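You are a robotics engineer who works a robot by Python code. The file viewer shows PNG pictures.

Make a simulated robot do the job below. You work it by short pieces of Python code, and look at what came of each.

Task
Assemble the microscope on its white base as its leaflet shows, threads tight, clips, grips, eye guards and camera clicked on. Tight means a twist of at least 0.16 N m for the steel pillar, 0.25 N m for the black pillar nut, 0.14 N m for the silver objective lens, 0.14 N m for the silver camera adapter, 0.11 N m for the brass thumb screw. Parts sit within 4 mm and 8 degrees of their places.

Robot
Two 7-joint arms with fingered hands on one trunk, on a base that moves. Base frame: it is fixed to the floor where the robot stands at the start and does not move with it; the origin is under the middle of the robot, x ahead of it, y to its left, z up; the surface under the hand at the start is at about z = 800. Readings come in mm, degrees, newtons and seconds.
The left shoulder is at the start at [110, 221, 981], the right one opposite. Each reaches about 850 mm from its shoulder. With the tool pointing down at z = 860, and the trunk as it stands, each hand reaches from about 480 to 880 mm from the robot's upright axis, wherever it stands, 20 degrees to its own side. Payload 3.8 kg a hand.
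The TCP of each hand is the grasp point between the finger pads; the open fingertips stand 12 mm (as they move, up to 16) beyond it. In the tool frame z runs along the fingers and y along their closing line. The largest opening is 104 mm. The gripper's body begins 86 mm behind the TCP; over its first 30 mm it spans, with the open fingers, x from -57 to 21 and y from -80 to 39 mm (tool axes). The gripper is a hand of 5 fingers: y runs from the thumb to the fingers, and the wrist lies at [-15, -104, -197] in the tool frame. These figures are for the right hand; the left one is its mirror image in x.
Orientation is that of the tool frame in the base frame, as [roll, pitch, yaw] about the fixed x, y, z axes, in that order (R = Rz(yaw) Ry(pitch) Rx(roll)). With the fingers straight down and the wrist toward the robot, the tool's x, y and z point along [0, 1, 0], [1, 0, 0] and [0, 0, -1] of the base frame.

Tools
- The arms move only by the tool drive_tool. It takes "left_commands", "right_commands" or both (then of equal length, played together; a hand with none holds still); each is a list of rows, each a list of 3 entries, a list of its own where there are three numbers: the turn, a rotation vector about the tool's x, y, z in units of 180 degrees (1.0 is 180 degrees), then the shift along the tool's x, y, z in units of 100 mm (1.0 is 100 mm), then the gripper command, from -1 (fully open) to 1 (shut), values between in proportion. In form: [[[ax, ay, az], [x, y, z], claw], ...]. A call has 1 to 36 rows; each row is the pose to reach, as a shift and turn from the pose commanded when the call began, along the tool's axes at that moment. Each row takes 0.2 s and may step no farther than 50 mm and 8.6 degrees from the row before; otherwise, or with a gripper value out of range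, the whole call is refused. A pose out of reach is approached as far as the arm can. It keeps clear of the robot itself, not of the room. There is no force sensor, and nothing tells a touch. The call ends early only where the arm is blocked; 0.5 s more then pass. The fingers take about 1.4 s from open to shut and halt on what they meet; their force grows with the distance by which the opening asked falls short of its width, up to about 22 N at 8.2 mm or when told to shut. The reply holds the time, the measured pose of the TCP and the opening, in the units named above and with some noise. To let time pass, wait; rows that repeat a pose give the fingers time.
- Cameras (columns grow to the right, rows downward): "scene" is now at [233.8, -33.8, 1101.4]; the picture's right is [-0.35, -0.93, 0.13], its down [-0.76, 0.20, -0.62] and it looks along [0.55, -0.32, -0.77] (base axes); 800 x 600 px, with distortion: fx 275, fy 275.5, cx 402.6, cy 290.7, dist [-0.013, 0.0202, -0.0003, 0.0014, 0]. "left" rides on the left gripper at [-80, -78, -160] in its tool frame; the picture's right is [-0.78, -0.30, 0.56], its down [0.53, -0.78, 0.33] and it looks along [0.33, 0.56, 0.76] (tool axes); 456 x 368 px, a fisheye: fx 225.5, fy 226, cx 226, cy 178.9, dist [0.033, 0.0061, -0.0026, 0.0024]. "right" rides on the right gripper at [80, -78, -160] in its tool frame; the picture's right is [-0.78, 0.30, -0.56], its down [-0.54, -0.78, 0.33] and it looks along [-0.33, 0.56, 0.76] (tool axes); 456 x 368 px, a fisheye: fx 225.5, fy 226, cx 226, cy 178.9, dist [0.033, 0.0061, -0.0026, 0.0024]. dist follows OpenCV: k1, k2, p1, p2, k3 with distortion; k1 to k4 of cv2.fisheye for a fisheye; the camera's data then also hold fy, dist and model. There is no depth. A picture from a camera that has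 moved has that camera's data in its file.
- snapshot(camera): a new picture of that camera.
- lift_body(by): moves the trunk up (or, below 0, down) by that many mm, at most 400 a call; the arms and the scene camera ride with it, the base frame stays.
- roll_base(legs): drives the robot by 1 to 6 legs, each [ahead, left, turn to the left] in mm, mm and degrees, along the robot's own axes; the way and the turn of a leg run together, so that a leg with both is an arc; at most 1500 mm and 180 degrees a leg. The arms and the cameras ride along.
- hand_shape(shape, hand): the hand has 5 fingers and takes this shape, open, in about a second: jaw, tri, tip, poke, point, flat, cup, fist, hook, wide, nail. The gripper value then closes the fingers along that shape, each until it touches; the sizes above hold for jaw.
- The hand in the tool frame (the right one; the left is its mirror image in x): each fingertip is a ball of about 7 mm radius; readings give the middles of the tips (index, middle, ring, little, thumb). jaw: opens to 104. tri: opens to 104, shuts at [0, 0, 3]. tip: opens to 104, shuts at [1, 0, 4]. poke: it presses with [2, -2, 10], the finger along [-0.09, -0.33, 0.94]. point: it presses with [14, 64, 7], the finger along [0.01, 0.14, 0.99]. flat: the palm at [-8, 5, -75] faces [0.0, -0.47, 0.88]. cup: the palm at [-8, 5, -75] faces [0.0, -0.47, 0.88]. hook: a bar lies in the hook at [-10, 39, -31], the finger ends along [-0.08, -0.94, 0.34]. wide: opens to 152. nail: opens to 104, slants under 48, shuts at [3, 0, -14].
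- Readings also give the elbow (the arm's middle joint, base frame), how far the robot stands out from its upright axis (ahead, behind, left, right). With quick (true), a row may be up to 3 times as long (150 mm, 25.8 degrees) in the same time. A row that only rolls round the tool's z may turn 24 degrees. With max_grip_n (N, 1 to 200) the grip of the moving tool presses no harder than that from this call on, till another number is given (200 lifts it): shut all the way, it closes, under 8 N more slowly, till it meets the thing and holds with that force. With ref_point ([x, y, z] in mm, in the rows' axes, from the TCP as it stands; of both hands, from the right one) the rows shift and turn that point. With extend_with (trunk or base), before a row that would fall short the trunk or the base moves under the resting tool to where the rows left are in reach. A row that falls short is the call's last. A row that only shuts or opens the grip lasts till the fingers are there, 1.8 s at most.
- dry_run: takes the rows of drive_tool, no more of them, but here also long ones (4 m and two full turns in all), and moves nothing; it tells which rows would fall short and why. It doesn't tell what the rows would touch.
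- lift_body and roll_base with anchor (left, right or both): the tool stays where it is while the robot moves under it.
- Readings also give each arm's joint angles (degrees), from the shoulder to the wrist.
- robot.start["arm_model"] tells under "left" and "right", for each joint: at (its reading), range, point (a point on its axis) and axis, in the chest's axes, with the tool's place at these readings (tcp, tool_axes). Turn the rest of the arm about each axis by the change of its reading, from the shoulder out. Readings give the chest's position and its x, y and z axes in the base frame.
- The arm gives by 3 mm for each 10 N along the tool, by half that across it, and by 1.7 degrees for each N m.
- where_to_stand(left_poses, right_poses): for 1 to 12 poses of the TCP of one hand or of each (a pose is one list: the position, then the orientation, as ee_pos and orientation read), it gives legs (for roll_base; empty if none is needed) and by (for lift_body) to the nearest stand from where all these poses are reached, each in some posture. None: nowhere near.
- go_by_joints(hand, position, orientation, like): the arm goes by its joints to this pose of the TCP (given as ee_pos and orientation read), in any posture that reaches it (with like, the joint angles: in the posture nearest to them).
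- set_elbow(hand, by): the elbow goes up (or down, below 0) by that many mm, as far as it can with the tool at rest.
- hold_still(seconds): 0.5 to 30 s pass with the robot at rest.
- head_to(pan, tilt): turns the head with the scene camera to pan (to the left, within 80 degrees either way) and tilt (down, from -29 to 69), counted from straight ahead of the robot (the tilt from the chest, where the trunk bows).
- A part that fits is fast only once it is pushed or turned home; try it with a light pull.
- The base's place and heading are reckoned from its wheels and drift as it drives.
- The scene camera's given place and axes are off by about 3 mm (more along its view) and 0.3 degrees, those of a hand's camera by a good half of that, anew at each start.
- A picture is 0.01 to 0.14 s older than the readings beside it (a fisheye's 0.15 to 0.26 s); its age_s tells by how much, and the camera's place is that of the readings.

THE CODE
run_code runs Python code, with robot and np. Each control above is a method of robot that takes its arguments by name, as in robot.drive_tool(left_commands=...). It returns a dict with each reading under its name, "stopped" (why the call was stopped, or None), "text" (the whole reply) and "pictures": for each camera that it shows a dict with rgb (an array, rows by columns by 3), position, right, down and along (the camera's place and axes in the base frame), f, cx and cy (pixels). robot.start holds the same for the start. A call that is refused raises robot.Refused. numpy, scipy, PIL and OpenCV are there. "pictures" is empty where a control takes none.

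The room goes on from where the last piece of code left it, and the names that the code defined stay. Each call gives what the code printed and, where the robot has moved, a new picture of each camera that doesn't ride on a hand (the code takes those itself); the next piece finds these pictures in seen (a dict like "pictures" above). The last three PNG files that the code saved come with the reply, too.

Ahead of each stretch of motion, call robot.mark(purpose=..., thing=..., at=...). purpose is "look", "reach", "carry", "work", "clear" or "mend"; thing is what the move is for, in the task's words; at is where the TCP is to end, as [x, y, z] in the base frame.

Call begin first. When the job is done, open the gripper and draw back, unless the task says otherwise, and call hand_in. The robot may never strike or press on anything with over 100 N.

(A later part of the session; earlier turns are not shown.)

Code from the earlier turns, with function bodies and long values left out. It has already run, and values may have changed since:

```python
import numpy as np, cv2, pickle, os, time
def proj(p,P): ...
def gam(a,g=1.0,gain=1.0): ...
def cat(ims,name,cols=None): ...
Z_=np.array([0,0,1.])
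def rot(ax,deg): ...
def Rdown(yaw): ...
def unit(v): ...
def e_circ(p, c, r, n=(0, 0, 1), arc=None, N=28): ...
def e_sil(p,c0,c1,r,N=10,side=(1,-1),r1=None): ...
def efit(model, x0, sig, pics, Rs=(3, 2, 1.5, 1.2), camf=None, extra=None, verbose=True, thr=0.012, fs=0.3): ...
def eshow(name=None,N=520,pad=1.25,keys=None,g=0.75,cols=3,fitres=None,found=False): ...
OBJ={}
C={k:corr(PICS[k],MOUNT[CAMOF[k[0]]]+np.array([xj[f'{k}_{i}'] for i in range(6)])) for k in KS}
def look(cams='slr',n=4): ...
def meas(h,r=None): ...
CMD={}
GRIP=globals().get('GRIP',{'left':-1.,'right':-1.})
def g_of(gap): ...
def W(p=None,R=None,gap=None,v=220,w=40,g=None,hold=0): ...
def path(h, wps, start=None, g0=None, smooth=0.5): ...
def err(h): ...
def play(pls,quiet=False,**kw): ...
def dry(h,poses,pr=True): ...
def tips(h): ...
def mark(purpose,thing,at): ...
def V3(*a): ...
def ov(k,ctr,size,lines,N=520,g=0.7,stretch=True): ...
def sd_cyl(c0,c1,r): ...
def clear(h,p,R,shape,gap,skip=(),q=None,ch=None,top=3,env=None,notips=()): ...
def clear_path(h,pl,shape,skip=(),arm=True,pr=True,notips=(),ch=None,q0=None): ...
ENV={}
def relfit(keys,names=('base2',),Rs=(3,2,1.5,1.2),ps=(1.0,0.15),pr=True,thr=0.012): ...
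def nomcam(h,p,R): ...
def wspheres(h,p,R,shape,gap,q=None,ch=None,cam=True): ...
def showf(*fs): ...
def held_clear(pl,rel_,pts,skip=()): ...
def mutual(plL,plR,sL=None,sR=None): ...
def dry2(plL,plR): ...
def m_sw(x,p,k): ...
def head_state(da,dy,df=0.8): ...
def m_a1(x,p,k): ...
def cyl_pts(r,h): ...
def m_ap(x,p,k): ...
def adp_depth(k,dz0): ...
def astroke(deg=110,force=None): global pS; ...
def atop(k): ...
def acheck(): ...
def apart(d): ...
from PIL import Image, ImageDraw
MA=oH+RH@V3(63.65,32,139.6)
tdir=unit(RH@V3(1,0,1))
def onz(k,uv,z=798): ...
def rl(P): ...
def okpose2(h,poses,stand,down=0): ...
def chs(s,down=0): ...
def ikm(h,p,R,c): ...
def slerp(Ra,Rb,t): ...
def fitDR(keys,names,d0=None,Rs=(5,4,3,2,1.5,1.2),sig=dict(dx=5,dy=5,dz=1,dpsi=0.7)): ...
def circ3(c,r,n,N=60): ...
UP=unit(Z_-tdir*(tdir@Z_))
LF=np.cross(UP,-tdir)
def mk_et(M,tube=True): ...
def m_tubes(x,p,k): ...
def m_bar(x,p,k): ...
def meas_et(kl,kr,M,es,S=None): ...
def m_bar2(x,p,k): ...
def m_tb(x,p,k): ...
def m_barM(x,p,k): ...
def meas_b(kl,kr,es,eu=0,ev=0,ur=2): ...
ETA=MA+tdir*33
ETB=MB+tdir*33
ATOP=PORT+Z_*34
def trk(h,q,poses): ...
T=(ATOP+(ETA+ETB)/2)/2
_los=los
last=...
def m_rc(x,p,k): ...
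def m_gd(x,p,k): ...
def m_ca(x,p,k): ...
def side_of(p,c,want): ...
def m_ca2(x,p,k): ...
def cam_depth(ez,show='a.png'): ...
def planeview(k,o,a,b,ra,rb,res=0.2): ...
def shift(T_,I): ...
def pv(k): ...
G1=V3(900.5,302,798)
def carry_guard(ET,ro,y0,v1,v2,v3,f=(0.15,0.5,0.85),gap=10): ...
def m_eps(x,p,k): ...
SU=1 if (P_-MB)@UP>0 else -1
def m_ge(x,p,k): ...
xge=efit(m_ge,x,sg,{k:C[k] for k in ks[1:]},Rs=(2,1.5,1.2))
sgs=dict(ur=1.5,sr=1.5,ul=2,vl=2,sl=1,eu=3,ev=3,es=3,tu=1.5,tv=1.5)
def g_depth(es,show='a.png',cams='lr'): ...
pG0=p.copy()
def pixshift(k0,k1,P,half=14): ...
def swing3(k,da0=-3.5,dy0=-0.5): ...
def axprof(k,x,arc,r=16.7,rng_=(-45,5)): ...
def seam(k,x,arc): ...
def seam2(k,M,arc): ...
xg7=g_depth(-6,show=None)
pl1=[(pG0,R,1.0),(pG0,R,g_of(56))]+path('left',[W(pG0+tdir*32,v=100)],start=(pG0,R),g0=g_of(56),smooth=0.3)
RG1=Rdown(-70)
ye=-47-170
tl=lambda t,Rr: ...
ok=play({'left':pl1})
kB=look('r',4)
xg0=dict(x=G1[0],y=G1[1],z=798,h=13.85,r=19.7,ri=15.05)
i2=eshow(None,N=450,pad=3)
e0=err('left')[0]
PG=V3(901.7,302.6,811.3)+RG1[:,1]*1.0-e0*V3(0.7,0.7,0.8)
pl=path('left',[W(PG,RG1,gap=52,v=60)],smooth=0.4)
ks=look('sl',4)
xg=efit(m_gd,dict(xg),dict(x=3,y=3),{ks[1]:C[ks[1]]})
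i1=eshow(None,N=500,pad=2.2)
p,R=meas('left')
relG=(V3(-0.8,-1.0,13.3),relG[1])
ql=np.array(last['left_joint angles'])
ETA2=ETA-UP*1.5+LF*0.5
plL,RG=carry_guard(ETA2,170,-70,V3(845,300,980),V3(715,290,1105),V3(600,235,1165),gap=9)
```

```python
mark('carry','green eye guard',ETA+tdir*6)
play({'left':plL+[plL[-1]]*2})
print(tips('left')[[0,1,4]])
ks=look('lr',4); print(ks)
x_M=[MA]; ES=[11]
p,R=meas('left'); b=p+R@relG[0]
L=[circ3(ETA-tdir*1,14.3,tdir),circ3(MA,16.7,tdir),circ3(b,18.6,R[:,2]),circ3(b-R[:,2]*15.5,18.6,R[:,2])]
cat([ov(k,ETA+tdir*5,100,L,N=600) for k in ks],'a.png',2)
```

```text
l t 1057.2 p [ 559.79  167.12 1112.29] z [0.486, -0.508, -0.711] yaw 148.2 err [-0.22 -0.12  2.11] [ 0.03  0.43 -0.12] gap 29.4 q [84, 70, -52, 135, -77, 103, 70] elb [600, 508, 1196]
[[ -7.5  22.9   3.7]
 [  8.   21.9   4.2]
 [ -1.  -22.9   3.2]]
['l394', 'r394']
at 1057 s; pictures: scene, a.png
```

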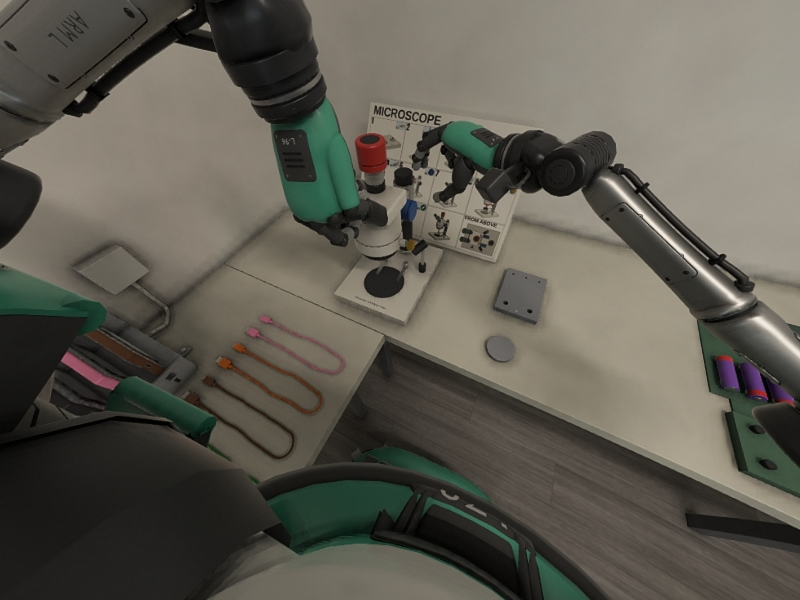

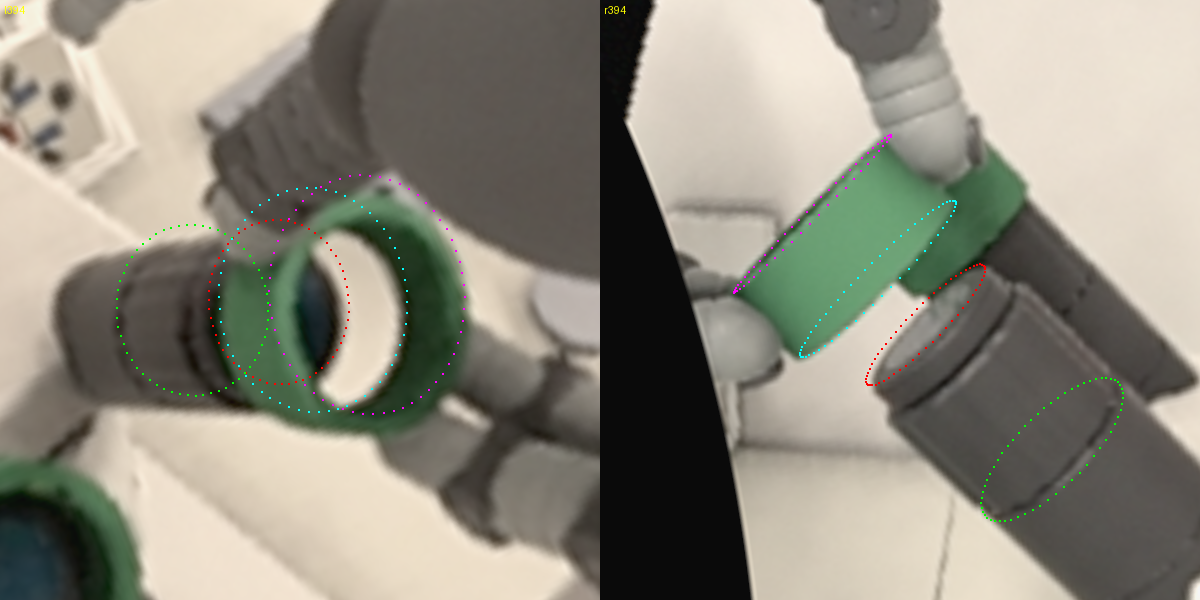

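```python
def fit_g(ks,x0,inits=((0,0),),show='a.png'):
    best=None
    xr_=efit(m_ge,x0,{k:sgs[k] for k in ('ur','sr','eu','es','tu')},{ks[1]:C[ks[1]]},Rs=(3,2,1.5,1.2))
    for ul,vl,ev in inits:
        xl_=efit(m_ge,dict(xr_,ul=ul,vl=vl,ev=ev),{k:sgs[k] for k in ('ul','vl','ev','tv')},{ks[0]:C[ks[0]]},Rs=(3,2,1.5,1.2)); n_=int((efit.last[4][ks[0]][2]>0.5).sum())
        if best is None or n_>best[0]: best=(n_,xl_)
    x=efit(m_ge,best[1],sgs,{k:C[k] for k in ks},Rs=(2,1.5,1.2))
    if show: eshow(show,N=650)
    return x
xgf=fit_g(ks,dict(xge,ur=-0.5,sr=0,eu=0.5,es=12,ev=0),((-1.5,2,0),(-1.5,2,2),(-2,3,1),(-2,0.5,1.5)))
```

```text
ur=0.41±0.06 sr=0.32±0.06 eu=-1.06±0.19 es=12.09±0.08 tu=0.21±0.25
   {'r394': (87, 88, 0.18)}
ul=-1.64±0.08 vl=2.89±0.13 ev=-0.69±0.16 tv=0.52±0.64
   {'l394': (74, 75, 0.18)}
ul=-1.67±0.08 vl=2.84±0.13 ev=-0.65±0.16 tv=0.56±0.64
   {'l394': (75, 75, 0.17)}
ul=-1.66±0.08 vl=2.85±0.13 ev=-0.67±0.16 tv=0.61±0.65
   {'l394': (74, 75, 0.17)}
ul=-1.67±0.08 vl=2.85±0.13 ev=-0.66±0.16 tv=0.58±0.65
   {'l394': (74, 75, 0.17)}
ur=0.39±0.06 sr=0.33±0.06 ul=-1.38±0.19 vl=3.28±0.25 sl=1.93±0.41 eu=-0.88±0.11 ev=-0.58±0.14 es=12.07±0.07 tu=-0.11±0.22 tv=-0.16±0.17
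   {'l394': (75, 75, 0.13), 'r394': (88, 88, 0.14)}
at 1057 s; pictures: a.png
```

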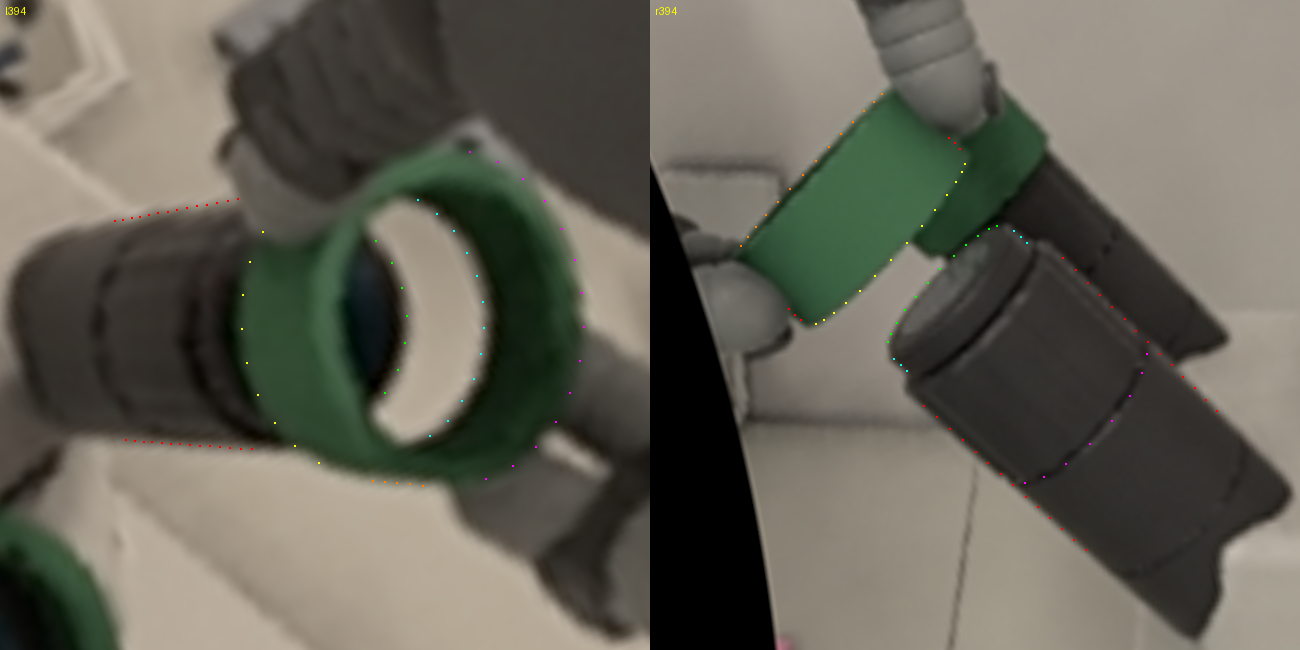

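```python
p,R=CMD['left']
p2=p+UP*0.7+LF*0.1-tdir*9.3
play({'left':[(p+(p2-p)*0.5,R,1.0),(p2,R,1.0),(p2,R,1.0),(p2,R,1.0)]})
ks=look('lr',4); print(ks)
ES=[3]
xge2=efit(m_ge,dict(xgf,eu=0,ev=0,es=3),sgs,{k:C[k] for k in ks},Rs=(2.5,2,1.5,1.2))
eshow('a.png',N=600)
```

```text
l t 1058.2 p [ 565.02  161.35 1106.69] z [0.491, -0.509, -0.706] yaw 148.3 err [ 0.02 -0.89  2.59] [-0.14  0.06 -0.07] gap 29.4 q [83, 69, -53, 134, -79, 102, 70] elb [602, 503, 1194]
['l395', 'r395']
ur=0.24±0.06 sr=0.69±0.14 ul=-1.32±0.19 vl=2.65±0.25 sl=2.26±0.41 eu=0.18±0.12 ev=-0.25±0.14 es=1.80±0.14 tu=0.19±0.24 tv=-0.20±0.19
   {'l395': (71, 75, 0.12), 'r395': (76, 88, 0.18)}
at 1058 s; pictures: scene, a.png
```

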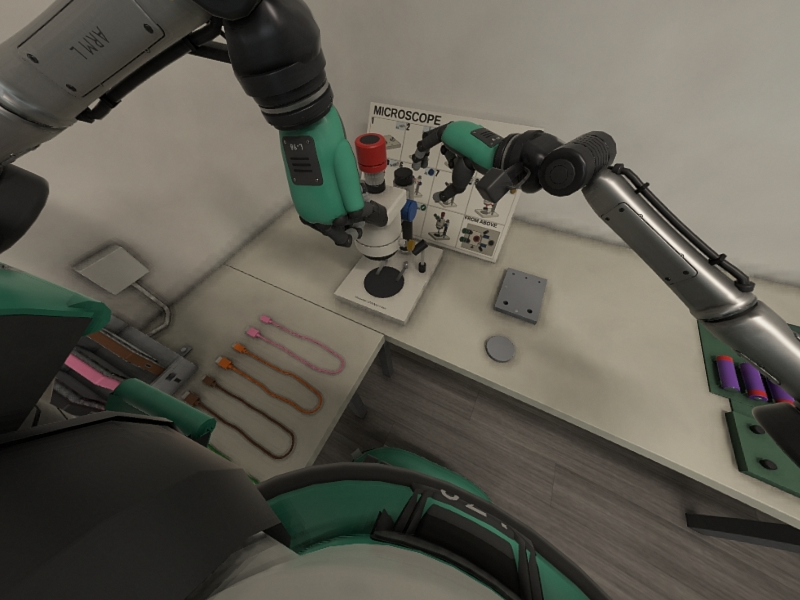

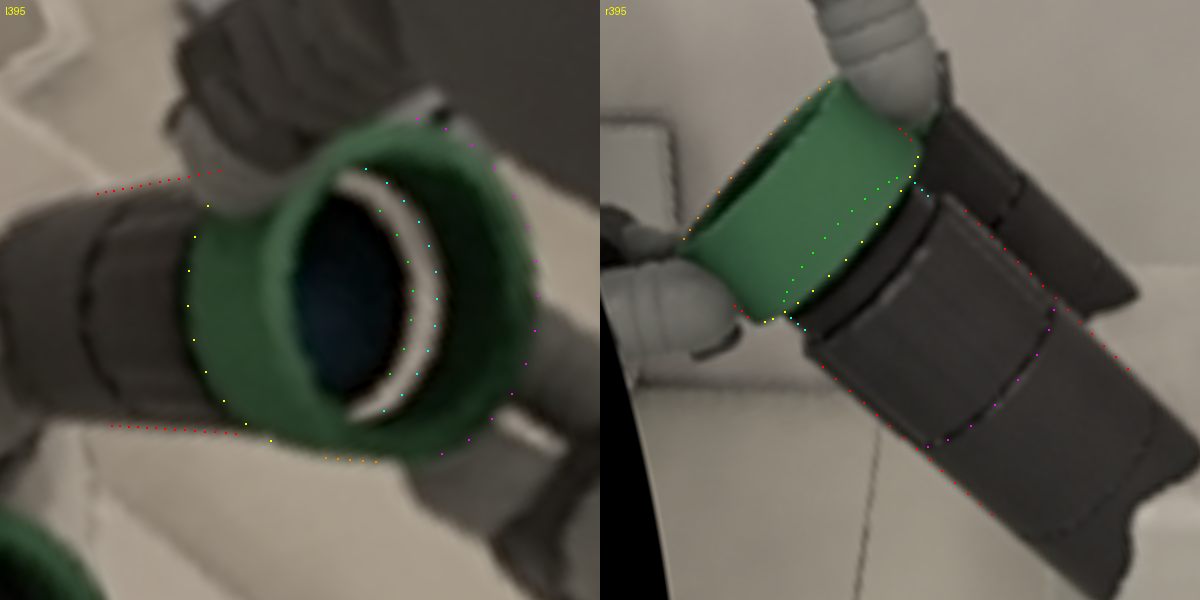

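```python
p,R=CMD['left']
pG0=p+LF*0.2-UP*0.15-tdir*7.8
mark('work','green eye guard',pG0)
pl=path('left',[W(pG0,v=12),W(pG0-tdir*4.8,v=7)],smooth=0.3)
play({'left':pl+[pl[-1]]*2})
print(tips('left')[[0,1,4]]); print(err('left')[0]@np.array([UP,LF,tdir]).T)
xh4=g_depth(-6)
seam(xh4['k'][0],xh4,(-45,45)); seam(xh4['k'][1],xh4,(-45,45))
```

```text
l t 1060.4 p [ 569.84  157.27 1100.29] z [0.492, -0.51, -0.705] yaw 148.1 err [-1.44  1.21  5.21] [-0.12 -0.08 -0.16] gap 30.2 q [82, 69, -54, 133, -81, 102, 69] elb [603, 503, 1191]
[[ -7.8  21.7   4.6]
 [  7.7  21.4   3.6]
 [ -1.  -22.9   3.2]]
[ 2.36 -0.19  5.01]
ur=-0.19±0.06 sr=-0.30±0.12 ul=-0.27±0.21 vl=1.78±0.29 sl=3.17±0.46 eu=0.02±0.13 ev=0.24±0.21 es=-6.33±0.14 tu=-0.29±0.30 tv=-0.92±0.23
   {'l396': (51, 56, 0.16), 'r396': (68, 70, 0.16)}
l396 seam dark width 1.42 centre -29.71 green edge -9.8  edge-seam 19.91
r396 seam dark width 0.36 centre -29.60 green edge -7.1  edge-seam 22.50
at 1060 s; pictures: scene, a.png
```

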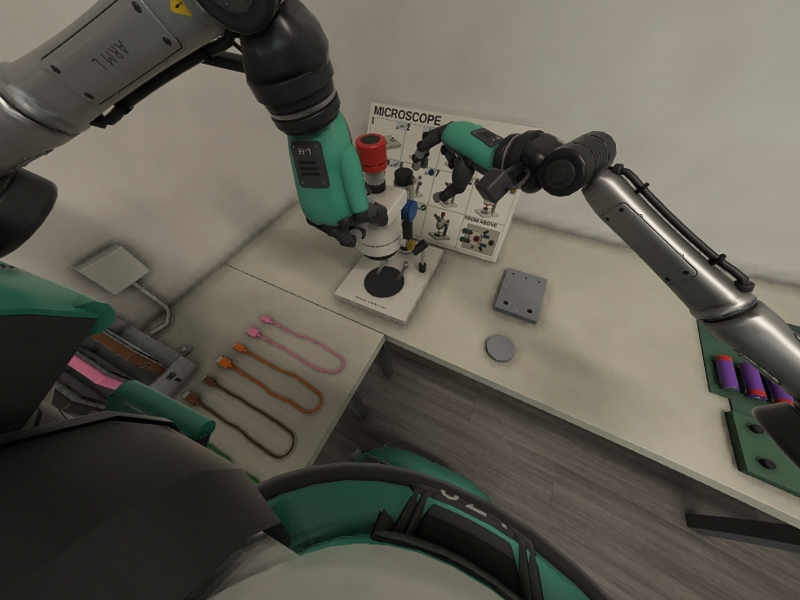

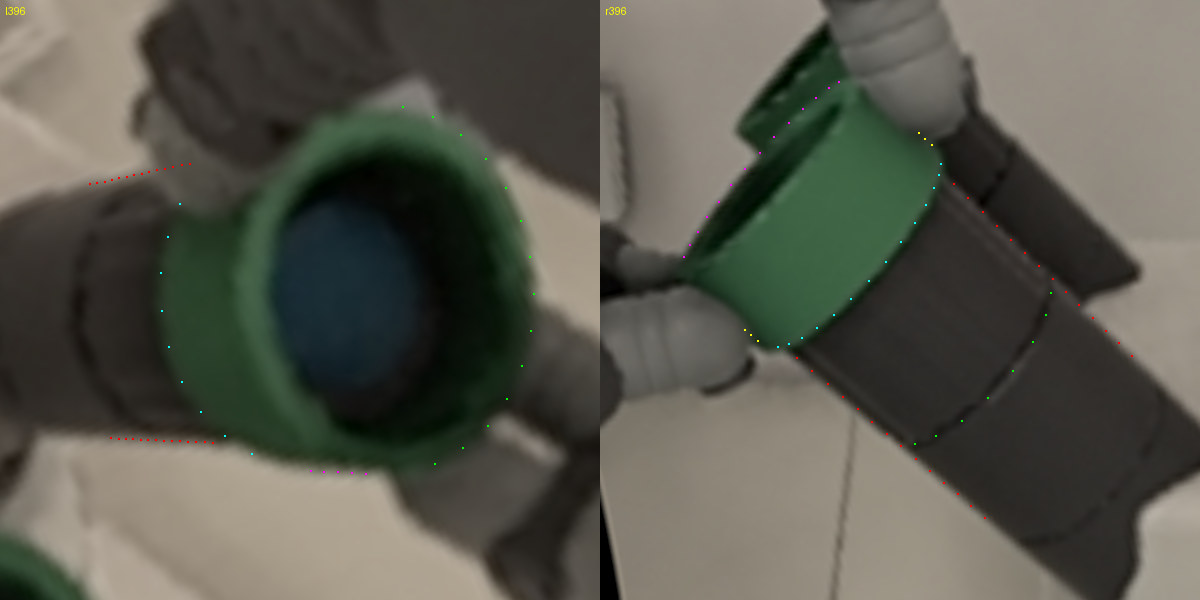

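```python
pl=path('left',[W(pG0+tdir*3.7,v=12)],smooth=0.2)
play({'left':pl+[pl[-1]]*3})
print(err('left')[0]@np.array([UP,LF,tdir]).T)
xh5=g_depth(-4,show=None)
seam(xh5['k'][0],xh5,(-45,45)); seam(xh5['k'][1],xh5,(-45,45))
cat([ov(k,ETA-tdir*10,90,[],N=600) for k in xh5['k']],'a.png',2)
```

```text
l t 1062.1 p [ 567.94  158.56 1103.29] z [0.489, -0.508, -0.709] yaw 148.0 err [ 0.84 -1.81  2.2 ] [ 0.06  0.15 -0.19] gap 30.6 q [82, 69, -53, 134, -80, 102, 69] elb [605, 504, 1193]
[ 2.89 -0.66  0.22]
ur=0.96±0.06 sr=0.60±0.12 ul=0.84±0.20 vl=2.66±0.28 sl=3.07±0.44 eu=0.21±0.14 ev=-0.50±0.20 es=-3.51±0.14 tu=0.53±0.33 tv=-0.42±0.29
   {'l397': (52, 56, 0.11), 'r397': (66, 70, 0.12)}
l397 seam dark width 0.96 centre -27.88 green edge -7.1  edge-seam 20.78
r397 seam dark width 1.81 centre -28.77 green edge -4.4  edge-seam 24.37
at 1062 s; pictures: scene, a.png
```

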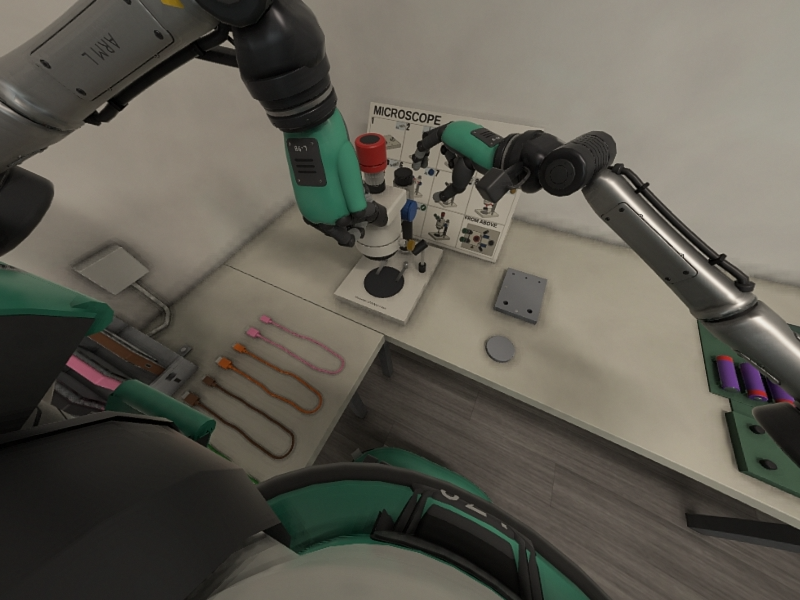

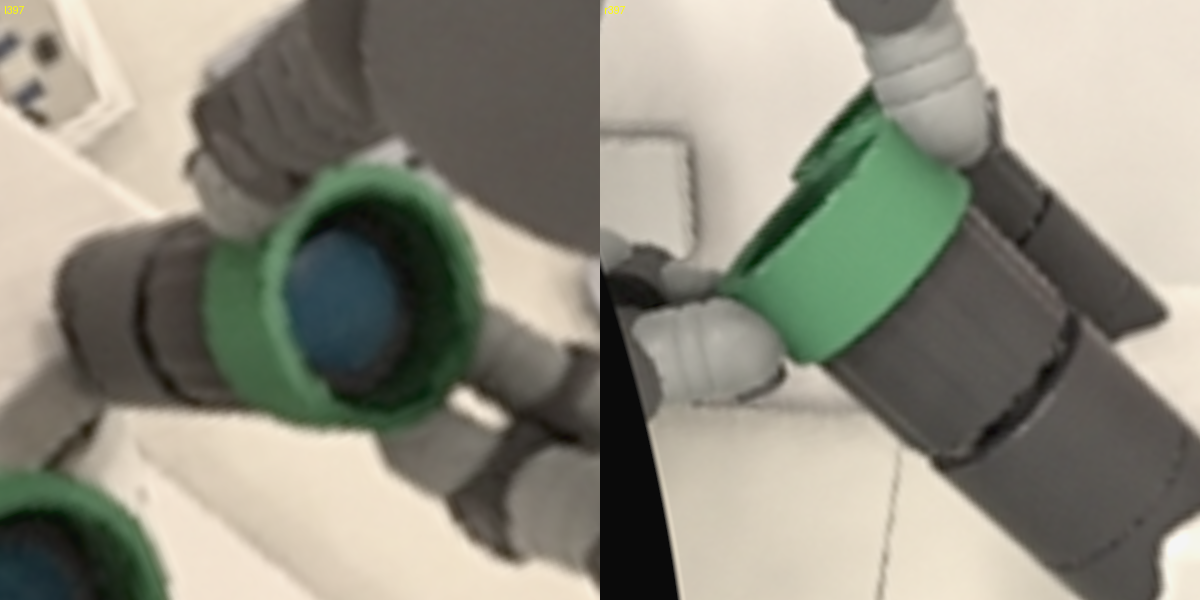

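```python
p,R=CMD['left']
pl=path('left',[W(pG0-tdir*2.2,v=12)],smooth=0.2)
play({'left':pl+[pl[-1]]})
ENV['gA']=sd_cyl(ETA-tdir*7,ETA+tdir*9,18.8)
pl1=[(pG0,R,1.0),(pG0,R,g_of(56))]+path('left',[W(pG0+tdir*34,v=100)],start=(pG0,R),g0=g_of(56),smooth=0.3)
cl=clear_path('left',pl1[1:],'tri'); t=dry('left',pl1)
if 'every row' in t:
    mark('clear','green eye guard',pl1[-1][0])
    play({'left':pl1+[pl1[-1]]})
ks=look('slr',6); print(ks)
cat([ov(ks[2],T,170,[],N=600),Image.fromarray(gam(C[ks[1]]['rgb'],0.7).astype(np.uint8)).resize((744,600),Image.BICUBIC)],'a.png',2)
showf(m_sw); showf(head_state)
```

```text
l t 1063.2 p [ 570.35  156.87 1099.69] z [0.49, -0.509, -0.708] yaw 148.2 err [ 0.34 -0.51  2.77] [-0.08  0.14 -0.08] gap 30.7 q [82, 69, -53, 133, -81, 102, 69] elb [601, 507, 1190]
left clear [(8.4, 'gA', 'tipT', 0), (10.6, 'epA', 'tipT', 0), (32.7, 'head', 'tipT', 0), (40.3, 'gB', 'tipT', 0), (43.3, 'epB', 'tipT', 0)] ik 0.0 rows 5
left dry: every row is in reach
l t 1065.7 p [ 552.46  173.28 1124.69] z [0.488, -0.511, -0.707] yaw 148.1 err [ 0.29 -2.46  2.17] [-0.15  0.2  -0.28] gap 55.4 q [85, 70, -50, 136, -75, 104, 72] elb [599, 507, 1200]
['s398', 'l398', 'r398']
m_sw (x, p, k) :: th=-np.degrees((x['da']/120.0)); o=(PIL_+(rot(Z_,th)@(V3(hx0['x'],hx0['y'],0)-PIL_))); return m_head(dict(hx0,x=(o[0]+(x['df']*fv[0])),y=(o[1]+(x['df']*fv[1])),yaw=((hx0['yaw']+th)+x['dy']),nose=0,body=0),p,k) 

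head_state (da, dy, df=0.8) :: th=-np.degrees((da/120.0)); o=((PIL_+(rot(Z_,th)@(V3(hx0['x'],hx0['y'],0)-PIL_)))+(fv*df)); o[2]=hx0['z']; return (o,rot(Z_,((hx0['yaw']+th)+dy)))
at 1066 s; pictures: scene, a.png
```

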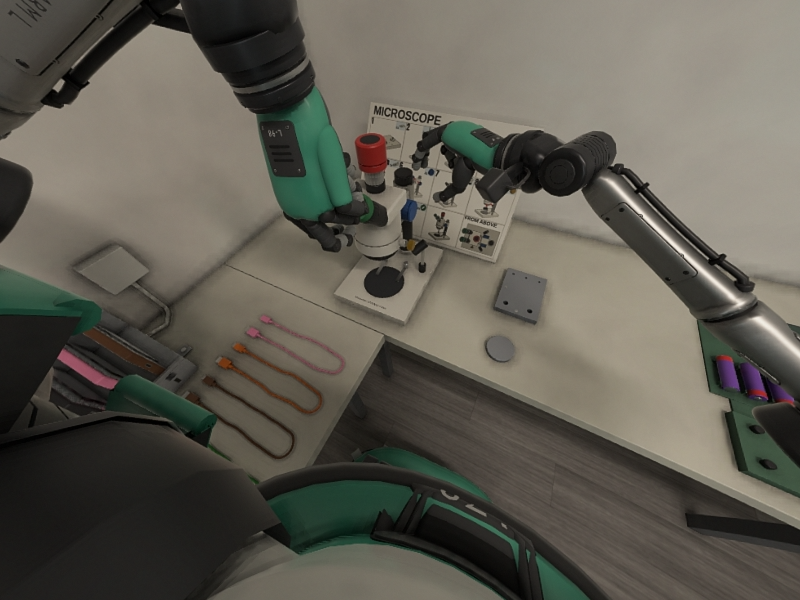

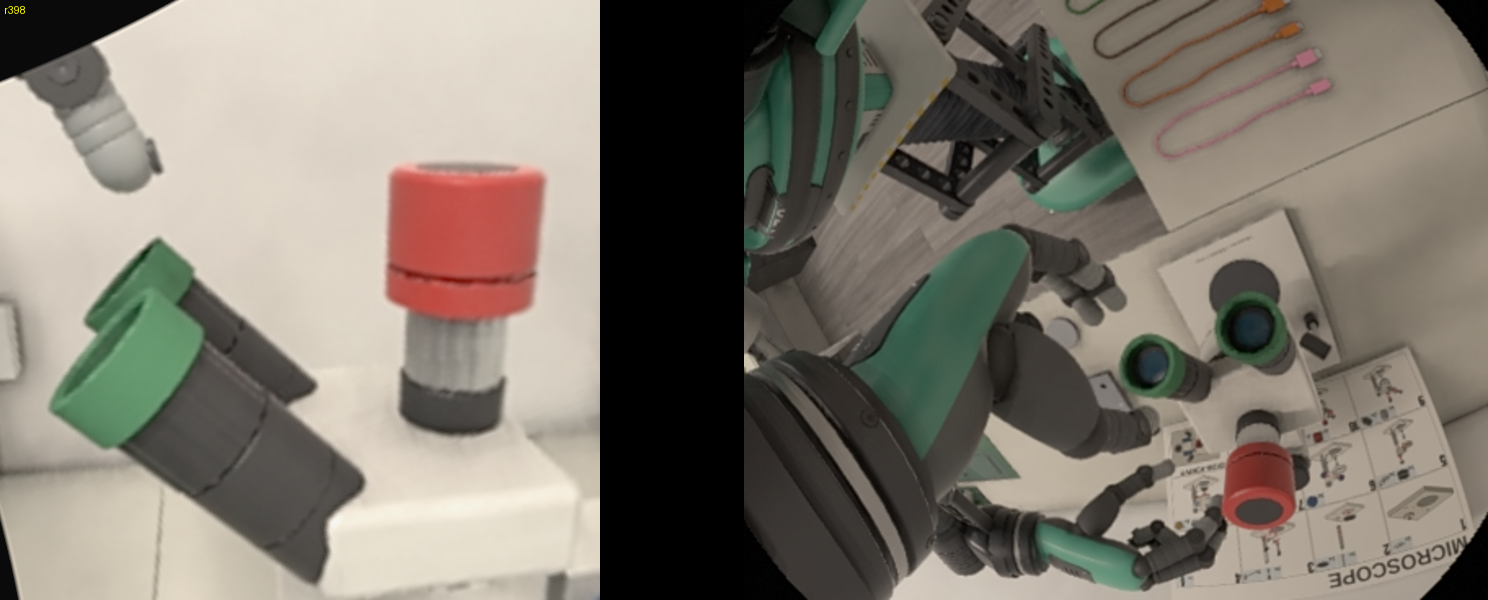

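```python
def m_top(x,p,k):
    o,Rr=head_state(x['da'],x['dy'],x['df']); o=o+Z_*x['dz']
    P=o+Rr@V3(-12.2,0,139.4); td=unit(Rr@V3(1,0,1)); E=[]
    b=P+Z_*24.8
    if k in HASCAM:
        E+=[e_sil(p,b+Z_*2,b+Z_*36,22.5,N=10),e_circ(p,b+Z_*40.5,14.7,Z_,N=20),e_circ(p,P-Z_*13,17,Z_,arc=(-70,70),N=20)]
    else:
        E+=[e_sil(p,P-Z_*11,P-Z_*2,17,N=5),e_circ(p,P-Z_*13,17,Z_,arc=(-70,70),N=20)]
    for s,nm in ((32,'a'),(-32,'b')):
        M=o+Rr@V3(63.65,s,139.6)
        if nm in VIS.get(k,'ab'):
            E+=[e_sil(p,M-td*20,M+td*18,16.7,N=10)]
            if nm in GUARD.get(k,''): E+=[e_circ(p,M+td*40.5,18.4,td,arc=(100,260),N=24),e_circ(p,M+td*25.6,18.4,td,arc=(-80,80),N=24)]
            else: E+=[e_circ(p,M+td*31,10.0,td,N=16)]
    return E
HASCAM={'s381','s392','s393','s398','l398'}; VIS={'s398':''}; GUARD={'s392':'b','s393':'b','l398':'ab'}
ims=[]
for k in ('s366','s367','s381','s392','s393','s398'):
    relfit([k],names=('base2','holder'),pr=True)
    x=efit(m_top,dict(da=-3.5,dy=-0.5,df=0.8,dz=0),dict(da=3,dy=3,df=0.7,dz=0.7),{k:C[k]},Rs=(2.5,2,1.5,1.2))
    if k in ('s367','s393'): ims+=eshow(None,N=500)
relfit(['l398'],names=('base2',),ps=(2.0,0.5),pr=True)
x=efit(m_top,dict(da=-3.5,dy=-0.5,df=0.8,dz=0),dict(da=3,dy=3,df=1.5,dz=1.5),{'l398':C['l398']},Rs=(4,3,2,1.5,1.2)); ims+=eshow(None,N=500)
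cat(ims,'a.png')
```

```text
s366 [-0.3  -0.52  0.55 -0.02 -0.04 -0.02] n 123 / 176 med 0.11
da=-2.62±0.34 dy=-0.64±0.22 df=1.10±0.42 dz=0.21±0.43
   {'s366': (92, 92, 0.14)}
s367 [ 0.28 -0.51  1.74 -0.07 -0.06  0.02] n 128 / 176 med 0.12
da=-2.58±0.35 dy=-0.51±0.21 df=1.00±0.42 dz=0.09±0.36
   {'s367': (91, 92, 0.15)}
s381 [ 0.16 -0.45  0.17 -0.03 -0.06 -0.02] n 133 / 176 med 0.13
da=-3.32±0.27 dy=-0.40±0.16 df=2.05±0.35 dz=1.27±0.29
   {'s381': (122, 122, 0.15)}
s392 [ 0.21 -0.23  0.07 -0.   -0.07 -0.  ] n 140 / 176 med 0.11
da=-3.47±0.27 dy=-0.45±0.16 df=2.18±0.34 dz=1.50±0.28
   {'s392': (129, 130, 0.16)}
s393 [ 0.2  -0.31  0.18 -0.   -0.06 -0.01] n 134 / 176 med 0.12
da=-3.37±0.27 dy=-0.38±0.16 df=2.21±0.34 dz=1.40±0.28
   {'s393': (129, 130, 0.17)}
s398 [-0.12 -0.38  0.18 -0.02 -0.04 -0.01] n 130 / 176 med 0.1
da=-2.54±0.80 dy=-0.27±2.92 df=0.93±0.55 dz=1.26±0.31
   {'s398': (49, 50, 0.14)}
l398 [ 3.34  1.67  2.8  -0.09  0.06  0.21] n 73 / 112 med 0.08
da=-2.24±0.08 dy=-0.33±0.09 df=2.92±0.14 dz=3.16±0.17
   {'l398': (127, 138, 0.19)}
at 1066 s; pictures: a.png
```

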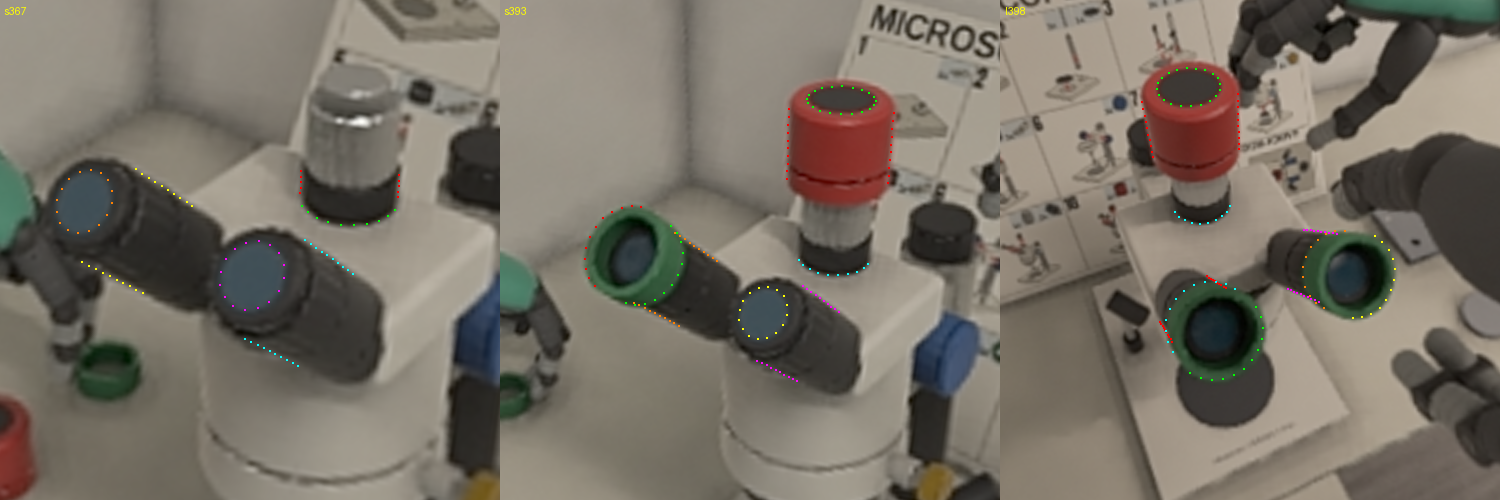

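```python
p,R=CMD['left']
RLf=rot(LF,-10)@Rdown(-140)
plL=path('left',[W(V3(560,235,1150),slerp(R,RLf,0.25),v=180),W(V3(640,350,1090),RLf,g=-1,v=200,w=41)])
CMD['right']=meas('right'); pr,Rr=CMD['right']
RRf=slerp(Rr,Rdown(10),0.35)
plR=path('right',[W(pr+V3(-45,-50,0),v=150),W(V3(520,-110,1030),RRf,g=-1,v=180)])
clear_path('left',plL,'tri'); clear_path('right',plR,'tri'); mutual(plL,plR,'tri','tri'); dry2(plL,plR)
for h,pl in (('left',plL),('right',plR)):
    pc=nomcam(h,*pl[-1][:2]); S=wspheres(h,*pl[-1][:2],'tri',104,cam=False)
    TT=np.array([V3(655,118,822),ATOP,V3(715,60,990),ETA,V3(740,110,860),V3(660,35,860)])
    print(h,proj(pc,TT).round().tolist(),[round(_los(pc['position'],X,S)) for X in TT],clear(h,*pl[-1][:2],'tri',104))
```

```text
left clear [(28.1, 'gA', 'tipT', 0), (37.1, 'epA', 'tipT', 0), (44.4, 'gB', 'tipT', 1), (52.9, 'epB', 'tipT', 1), (68.1, 'head', 'tipM', 0)] ik 0.1 rows 13
right clear [(35.4, 'head', 'tipI', 0), (51.4, 'camm', 'tipI', 0), (56.5, 'adp', 'tipI', 0), (70.6, 'nut', 'tipM', 0), (74.2, 'gripR', 'tipM', 0)] ik 0.1 rows 9
mutual (117.3, 0, (np.int64(50), np.int64(95)))
dry2: every row is in reach
left [[233.0, 219.0], [116.0, 204.0], [156.0, 233.0], [145.0, 151.0], [213.0, 252.0], [200.0, 214.0]] [17, -12, -14, -4, -5, 7] [(78.7, 'gB', 'tipM'), (86.0, 'epB', 'tipM'), (108.8, 'head', 'tipM')]
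right [[92.0, 165.0], [159.0, 27.0], [163.0, 104.0], [85.0, 11.0], [126.0, 140.0], [129.0, 177.0]] [60, 60, 60, 60, 60, 60] [(156.4, 'head', 'tipI'), (161.9, 'gripR', 'tipI'), (163.0, 'tscrew', 'tipI')]
at 1066 s; pictures: scene
```

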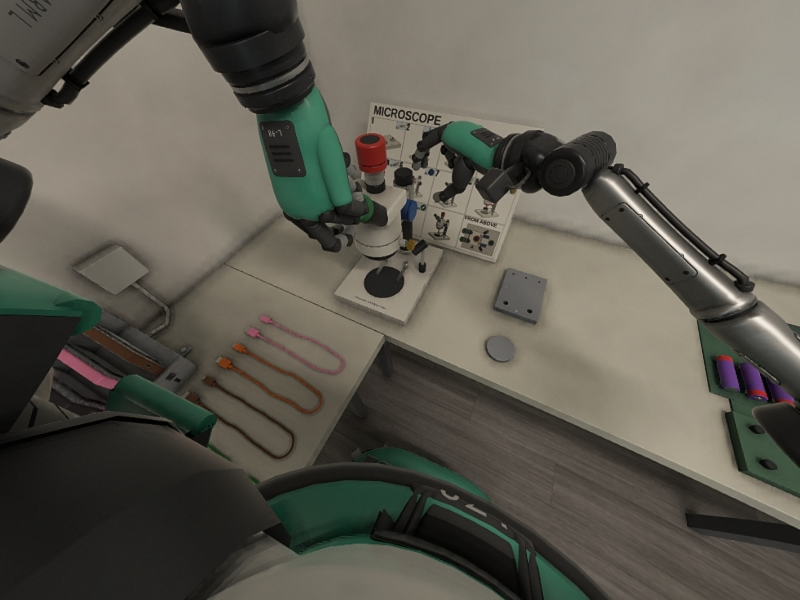

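```python
for yaw,P in ((-120,(730,330,1060)),(-110,(700,350,1060)),(-100,(690,360,1060)),(-130,(760,300,1080))):
    Rf=Rdown(yaw); P=V3(*P)
    pc=nomcam('left',P,Rf); S=wspheres('left',P,Rf,'tri',104,cam=False)
    print(yaw,proj(pc,TT).round().tolist(),[round(_los(pc['position'],X,S)) for X in TT],clear('left',P,Rf,'tri',104))
```

```text
-120 [[243.0, 163.0], [136.0, 92.0], [162.0, 146.0], [192.0, 46.0], [211.0, 189.0], [210.0, 146.0]] [15, 29, -6, 54, 8, 4] [(86.6, 'gB', 'middle'), (87.8, 'epB', 'middle'), (88.0, 'head', 'middle')]
-110 [[243.0, 158.0], [138.0, 85.0], [163.0, 134.0], [195.0, 45.0], [208.0, 179.0], [213.0, 137.0]] [16, 32, 1, 55, -2, 12] [(85.4, 'gB', 'middle'), (87.7, 'epB', 'middle'), (92.1, 'head', 'middle')]
-100 [[251.0, 148.0], [152.0, 67.0], [174.0, 115.0], [211.0, 34.0], [214.0, 164.0], [225.0, 122.0]] [28, 41, 13, 60, -7, 27] [(92.5, 'gB', 'middle'), (95.1, 'epB', 'middle'), (100.3, 'head', 'middle')]
-130 [[251.0, 170.0], [148.0, 104.0], [172.0, 160.0], [202.0, 55.0], [224.0, 199.0], [215.0, 158.0]] [23, 20, -9, 52, 21, -4] [(87.3, 'head', 'middle'), (87.6, 'epB', 'middle'), (89.0, 'gB', 'middle')]
at 1066 s; pictures: none, as the robot has not moved
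```

```python
RLf=Rdown(-105); PLf=V3(705,375,1065)
plL=path('left',[W(V3(565,240,1150),slerp(R,RLf,0.2),v=180,w=41),W(V3(650,335,1120),slerp(R,RLf,0.65),v=200,w=41),W(PLf,RLf,g=-1,v=200,w=41)])
c1=clear_path('left',plL,'tri'); c2=clear_path('right',plR,'tri'); mutual(plL,plR,'tri','tri'); t=dry('left',plL); print(trk('left',np.array(last['left_joint angles']),plL))
if 'every row' in t and c1[0][0]>20:
    mark('clear','microscope',PLf)
    play({'left':plL+[plL[-1]],'right':plR})
ks=look('slr',6); print(ks)
ctr=V3(665,105,965)
cat([ov(k,ctr,400,[],N=700,g=0.75) for k in ks[:2]],'a.png',2)
cat([ov(ks[2],ctr,400,[],N=700,g=0.75)],'b.png',1)
```

```text
left clear [(27.9, 'gA', 'tipM', 0), (36.8, 'epA', 'tipM', 0), (43.5, 'gB', 'tipT', 1), (51.9, 'epB', 'tipT', 1), (67.6, 'head', 'tipM', 0)] ik 0.1 rows 17
right clear [(35.4, 'head', 'tipI', 0), (51.4, 'camm', 'tipI', 0), (56.5, 'adp', 'tipI', 0), (70.6, 'nut', 'tipM', 0), (74.2, 'gripR', 'tipM', 0)] ik 0.1 rows 9
mutual (117.3, 0, (np.int64(50), np.int64(95)))
left dry: every row is in reach
(array([ 73.12, 110.08, -64.5 , 102.78, -47.33,  79.24, 110.22]), np.float64(0.1), 8)
l t 1069.7 p [ 704.69  373.99 1065.99] z [-0.004, 0.005, -1.0] yaw -105.1 err [-0.31 -1.01  0.99] [ 0.27  0.24 -0.1 ] gap 97.5 q [75, 109, -66, 103, -48, 80, 111] elb [476, 653, 1237]
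r t 1069.7 p [ 521.06 -108.39 1029.89] z [0.36, 0.177, -0.916] yaw 12.8 err [ 1.06  1.61 -0.11] [-0.21  0.   -0.  ] gap 102.6 q [58, 42, -50, 105, 79, -49, -8] elb [45, -186, 1078]
['s399', 'l399', 'r399']
at 1072 s; pictures: scene, a.png, b.png
```

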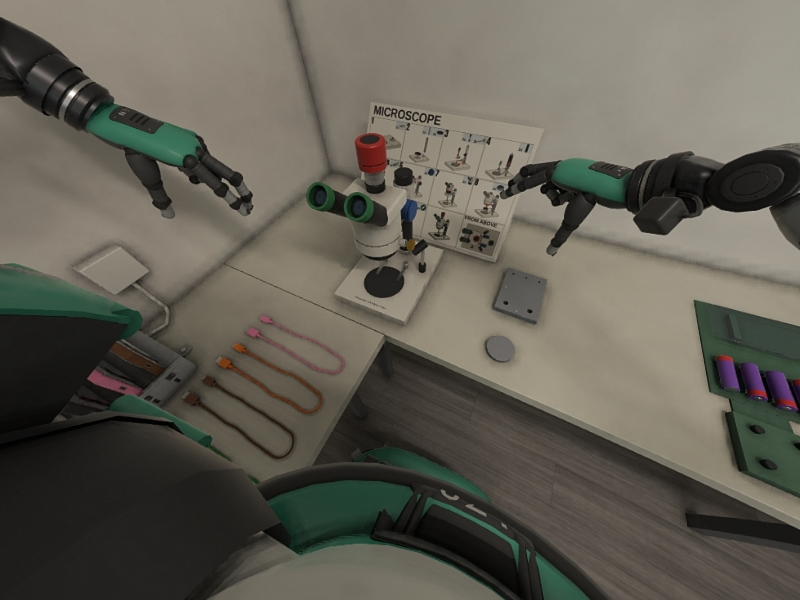

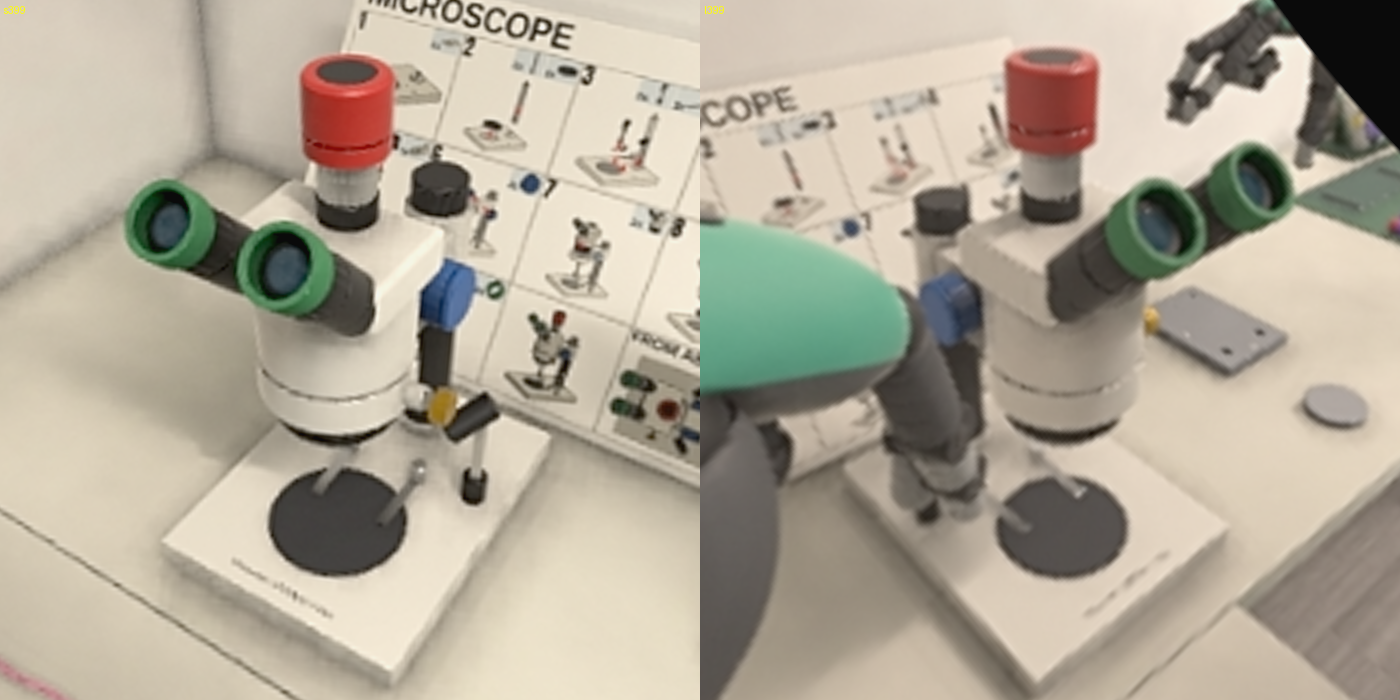

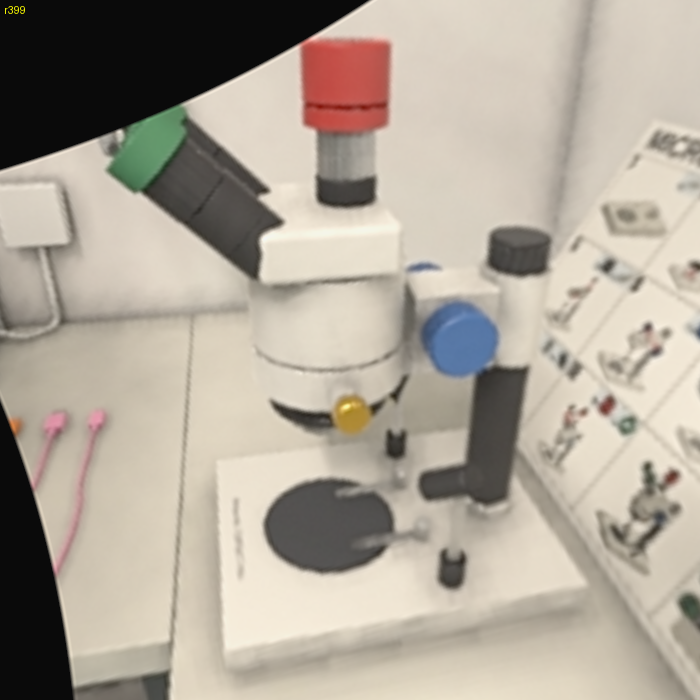

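```python
HASCAM|={'s399','l399','r399'}; GUARD.update(s399='ab',l399='ab',r399='a'); VIS['r399']='a'
ims=[]
for k,nm,ps in (('s399',('base2','holder'),(1,0.15)),('l399',('base2','holder'),(2,0.5)),('r399',('base2',),(2,0.5))):
    relfit([k],names=nm,ps=ps)
    x=efit(m_top,dict(da=-2.6,dy=-0.4,df=1.5,dz=1),dict(da=3,dy=3,df=1.5,dz=1.5),{k:C[k]},Rs=(3,2,1.5,1.2))
xj=efit(m_top,dict(da=-2.6,dy=-0.4,df=1.5,dz=1),dict(da=3,dy=3,df=3,dz=3),{k:C[k] for k in ('s399','l399','r399')},Rs=(3,2,1.5,1.2))
ims=eshow(None,N=450)
for nm in ('lampR','lampL','sleeve'):
    print(nm,{a:round(float(b),1) for a,b in OBJ[nm][1].items() if np.isscalar(b)})
for k in ('r399','s399','l398'):
    L=[e[0] for nm in ('lampR','lampL','sleeve') for e in OBJ[nm][0](OBJ[nm][1],C[k],k)]
    ims.append(ov(k,V3(700,70,860),230,L,N=450))
cat(ims,'a.png',3)
```

```text
s399 [ 0.06 -0.16  0.39  0.   -0.06  0.  ] n 131 / 176 med 0.11
da=-4.67±0.29 dy=-0.96±0.17 df=3.88±0.36 dz=2.57±0.27
   {'s399': (135, 138, 0.18)}
l399 [-0.13  1.51 -2.03  0.15 -0.07  0.06] n 137 / 176 med 0.14
da=-1.72±0.37 dy=-0.16±0.20 df=2.67±0.35 dz=0.14±0.25
   {'l399': (121, 138, 0.24)}
r399 [-0.13 -1.13 -0.25 -0.22  0.2   0.02] n 80 / 112 med 0.1
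da=-5.41±0.50 dy=-0.06±0.23 df=1.17±0.12 dz=1.90±0.15
   {'r399': (83, 94, 0.17)}
da=-2.80±0.08 dy=-0.27±0.10 df=1.13±0.07 dz=0.46±0.07
   {'s399': (136, 138, 0.23), 'l399': (117, 138, 0.48), 'r399': (76, 94, 0.32)}
lampR {'x': 654.9, 'y': 19.0, 'z': 822.6, 'yaw': 88.0, 'el': 34.5, 'hz': 78.0, 'ha': 7.8, 'hl': 33.4, 'hr': 9.7, 'fr': 8.6, 'fh': 24.0, 'sr': 4.0, 'tx': 0.0, 'ty': 0.0}
lampL {'x': 753.7, 'y': 112.9, 'z': 823.3, 'yaw': 180.9, 'el': 34.5, 'hz': 78.0, 'ha': 7.8, 'hl': 33.4, 'hr': 9.7, 'fr': 8.6, 'fh': 24.0, 'sr': 4.0, 'tx': -0.2, 'ty': 0.4}
sleeve {'x': 740.2, 'y': 28.2, 'z': 831.5, 'r': 17.5, 'h': 119.0, 'tx': 0.1, 'ty': 0.0}
at 1072 s; pictures: a.png
```

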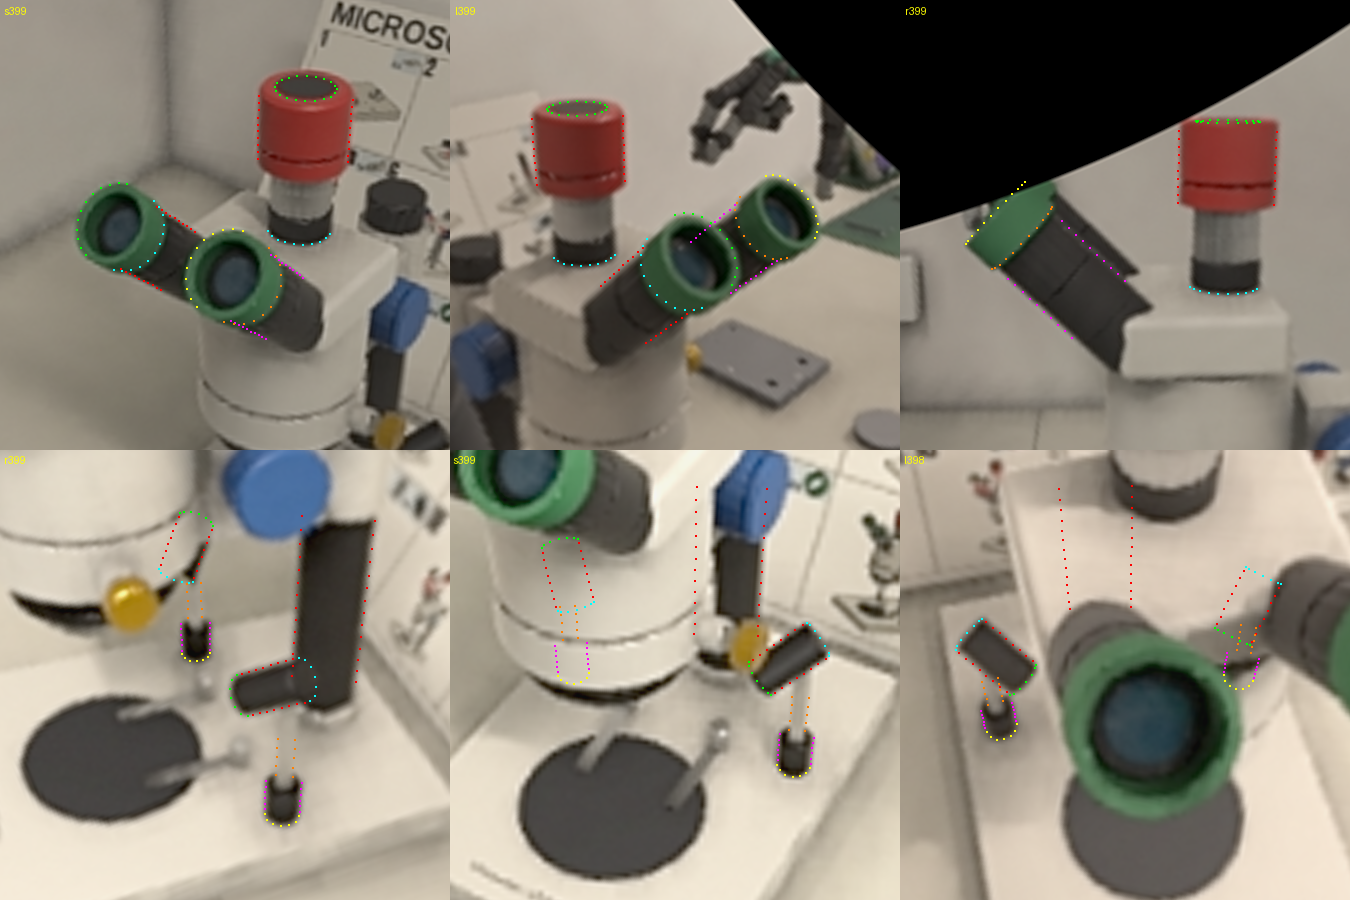

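Request:
hand_in()

```text
Handed in.
```

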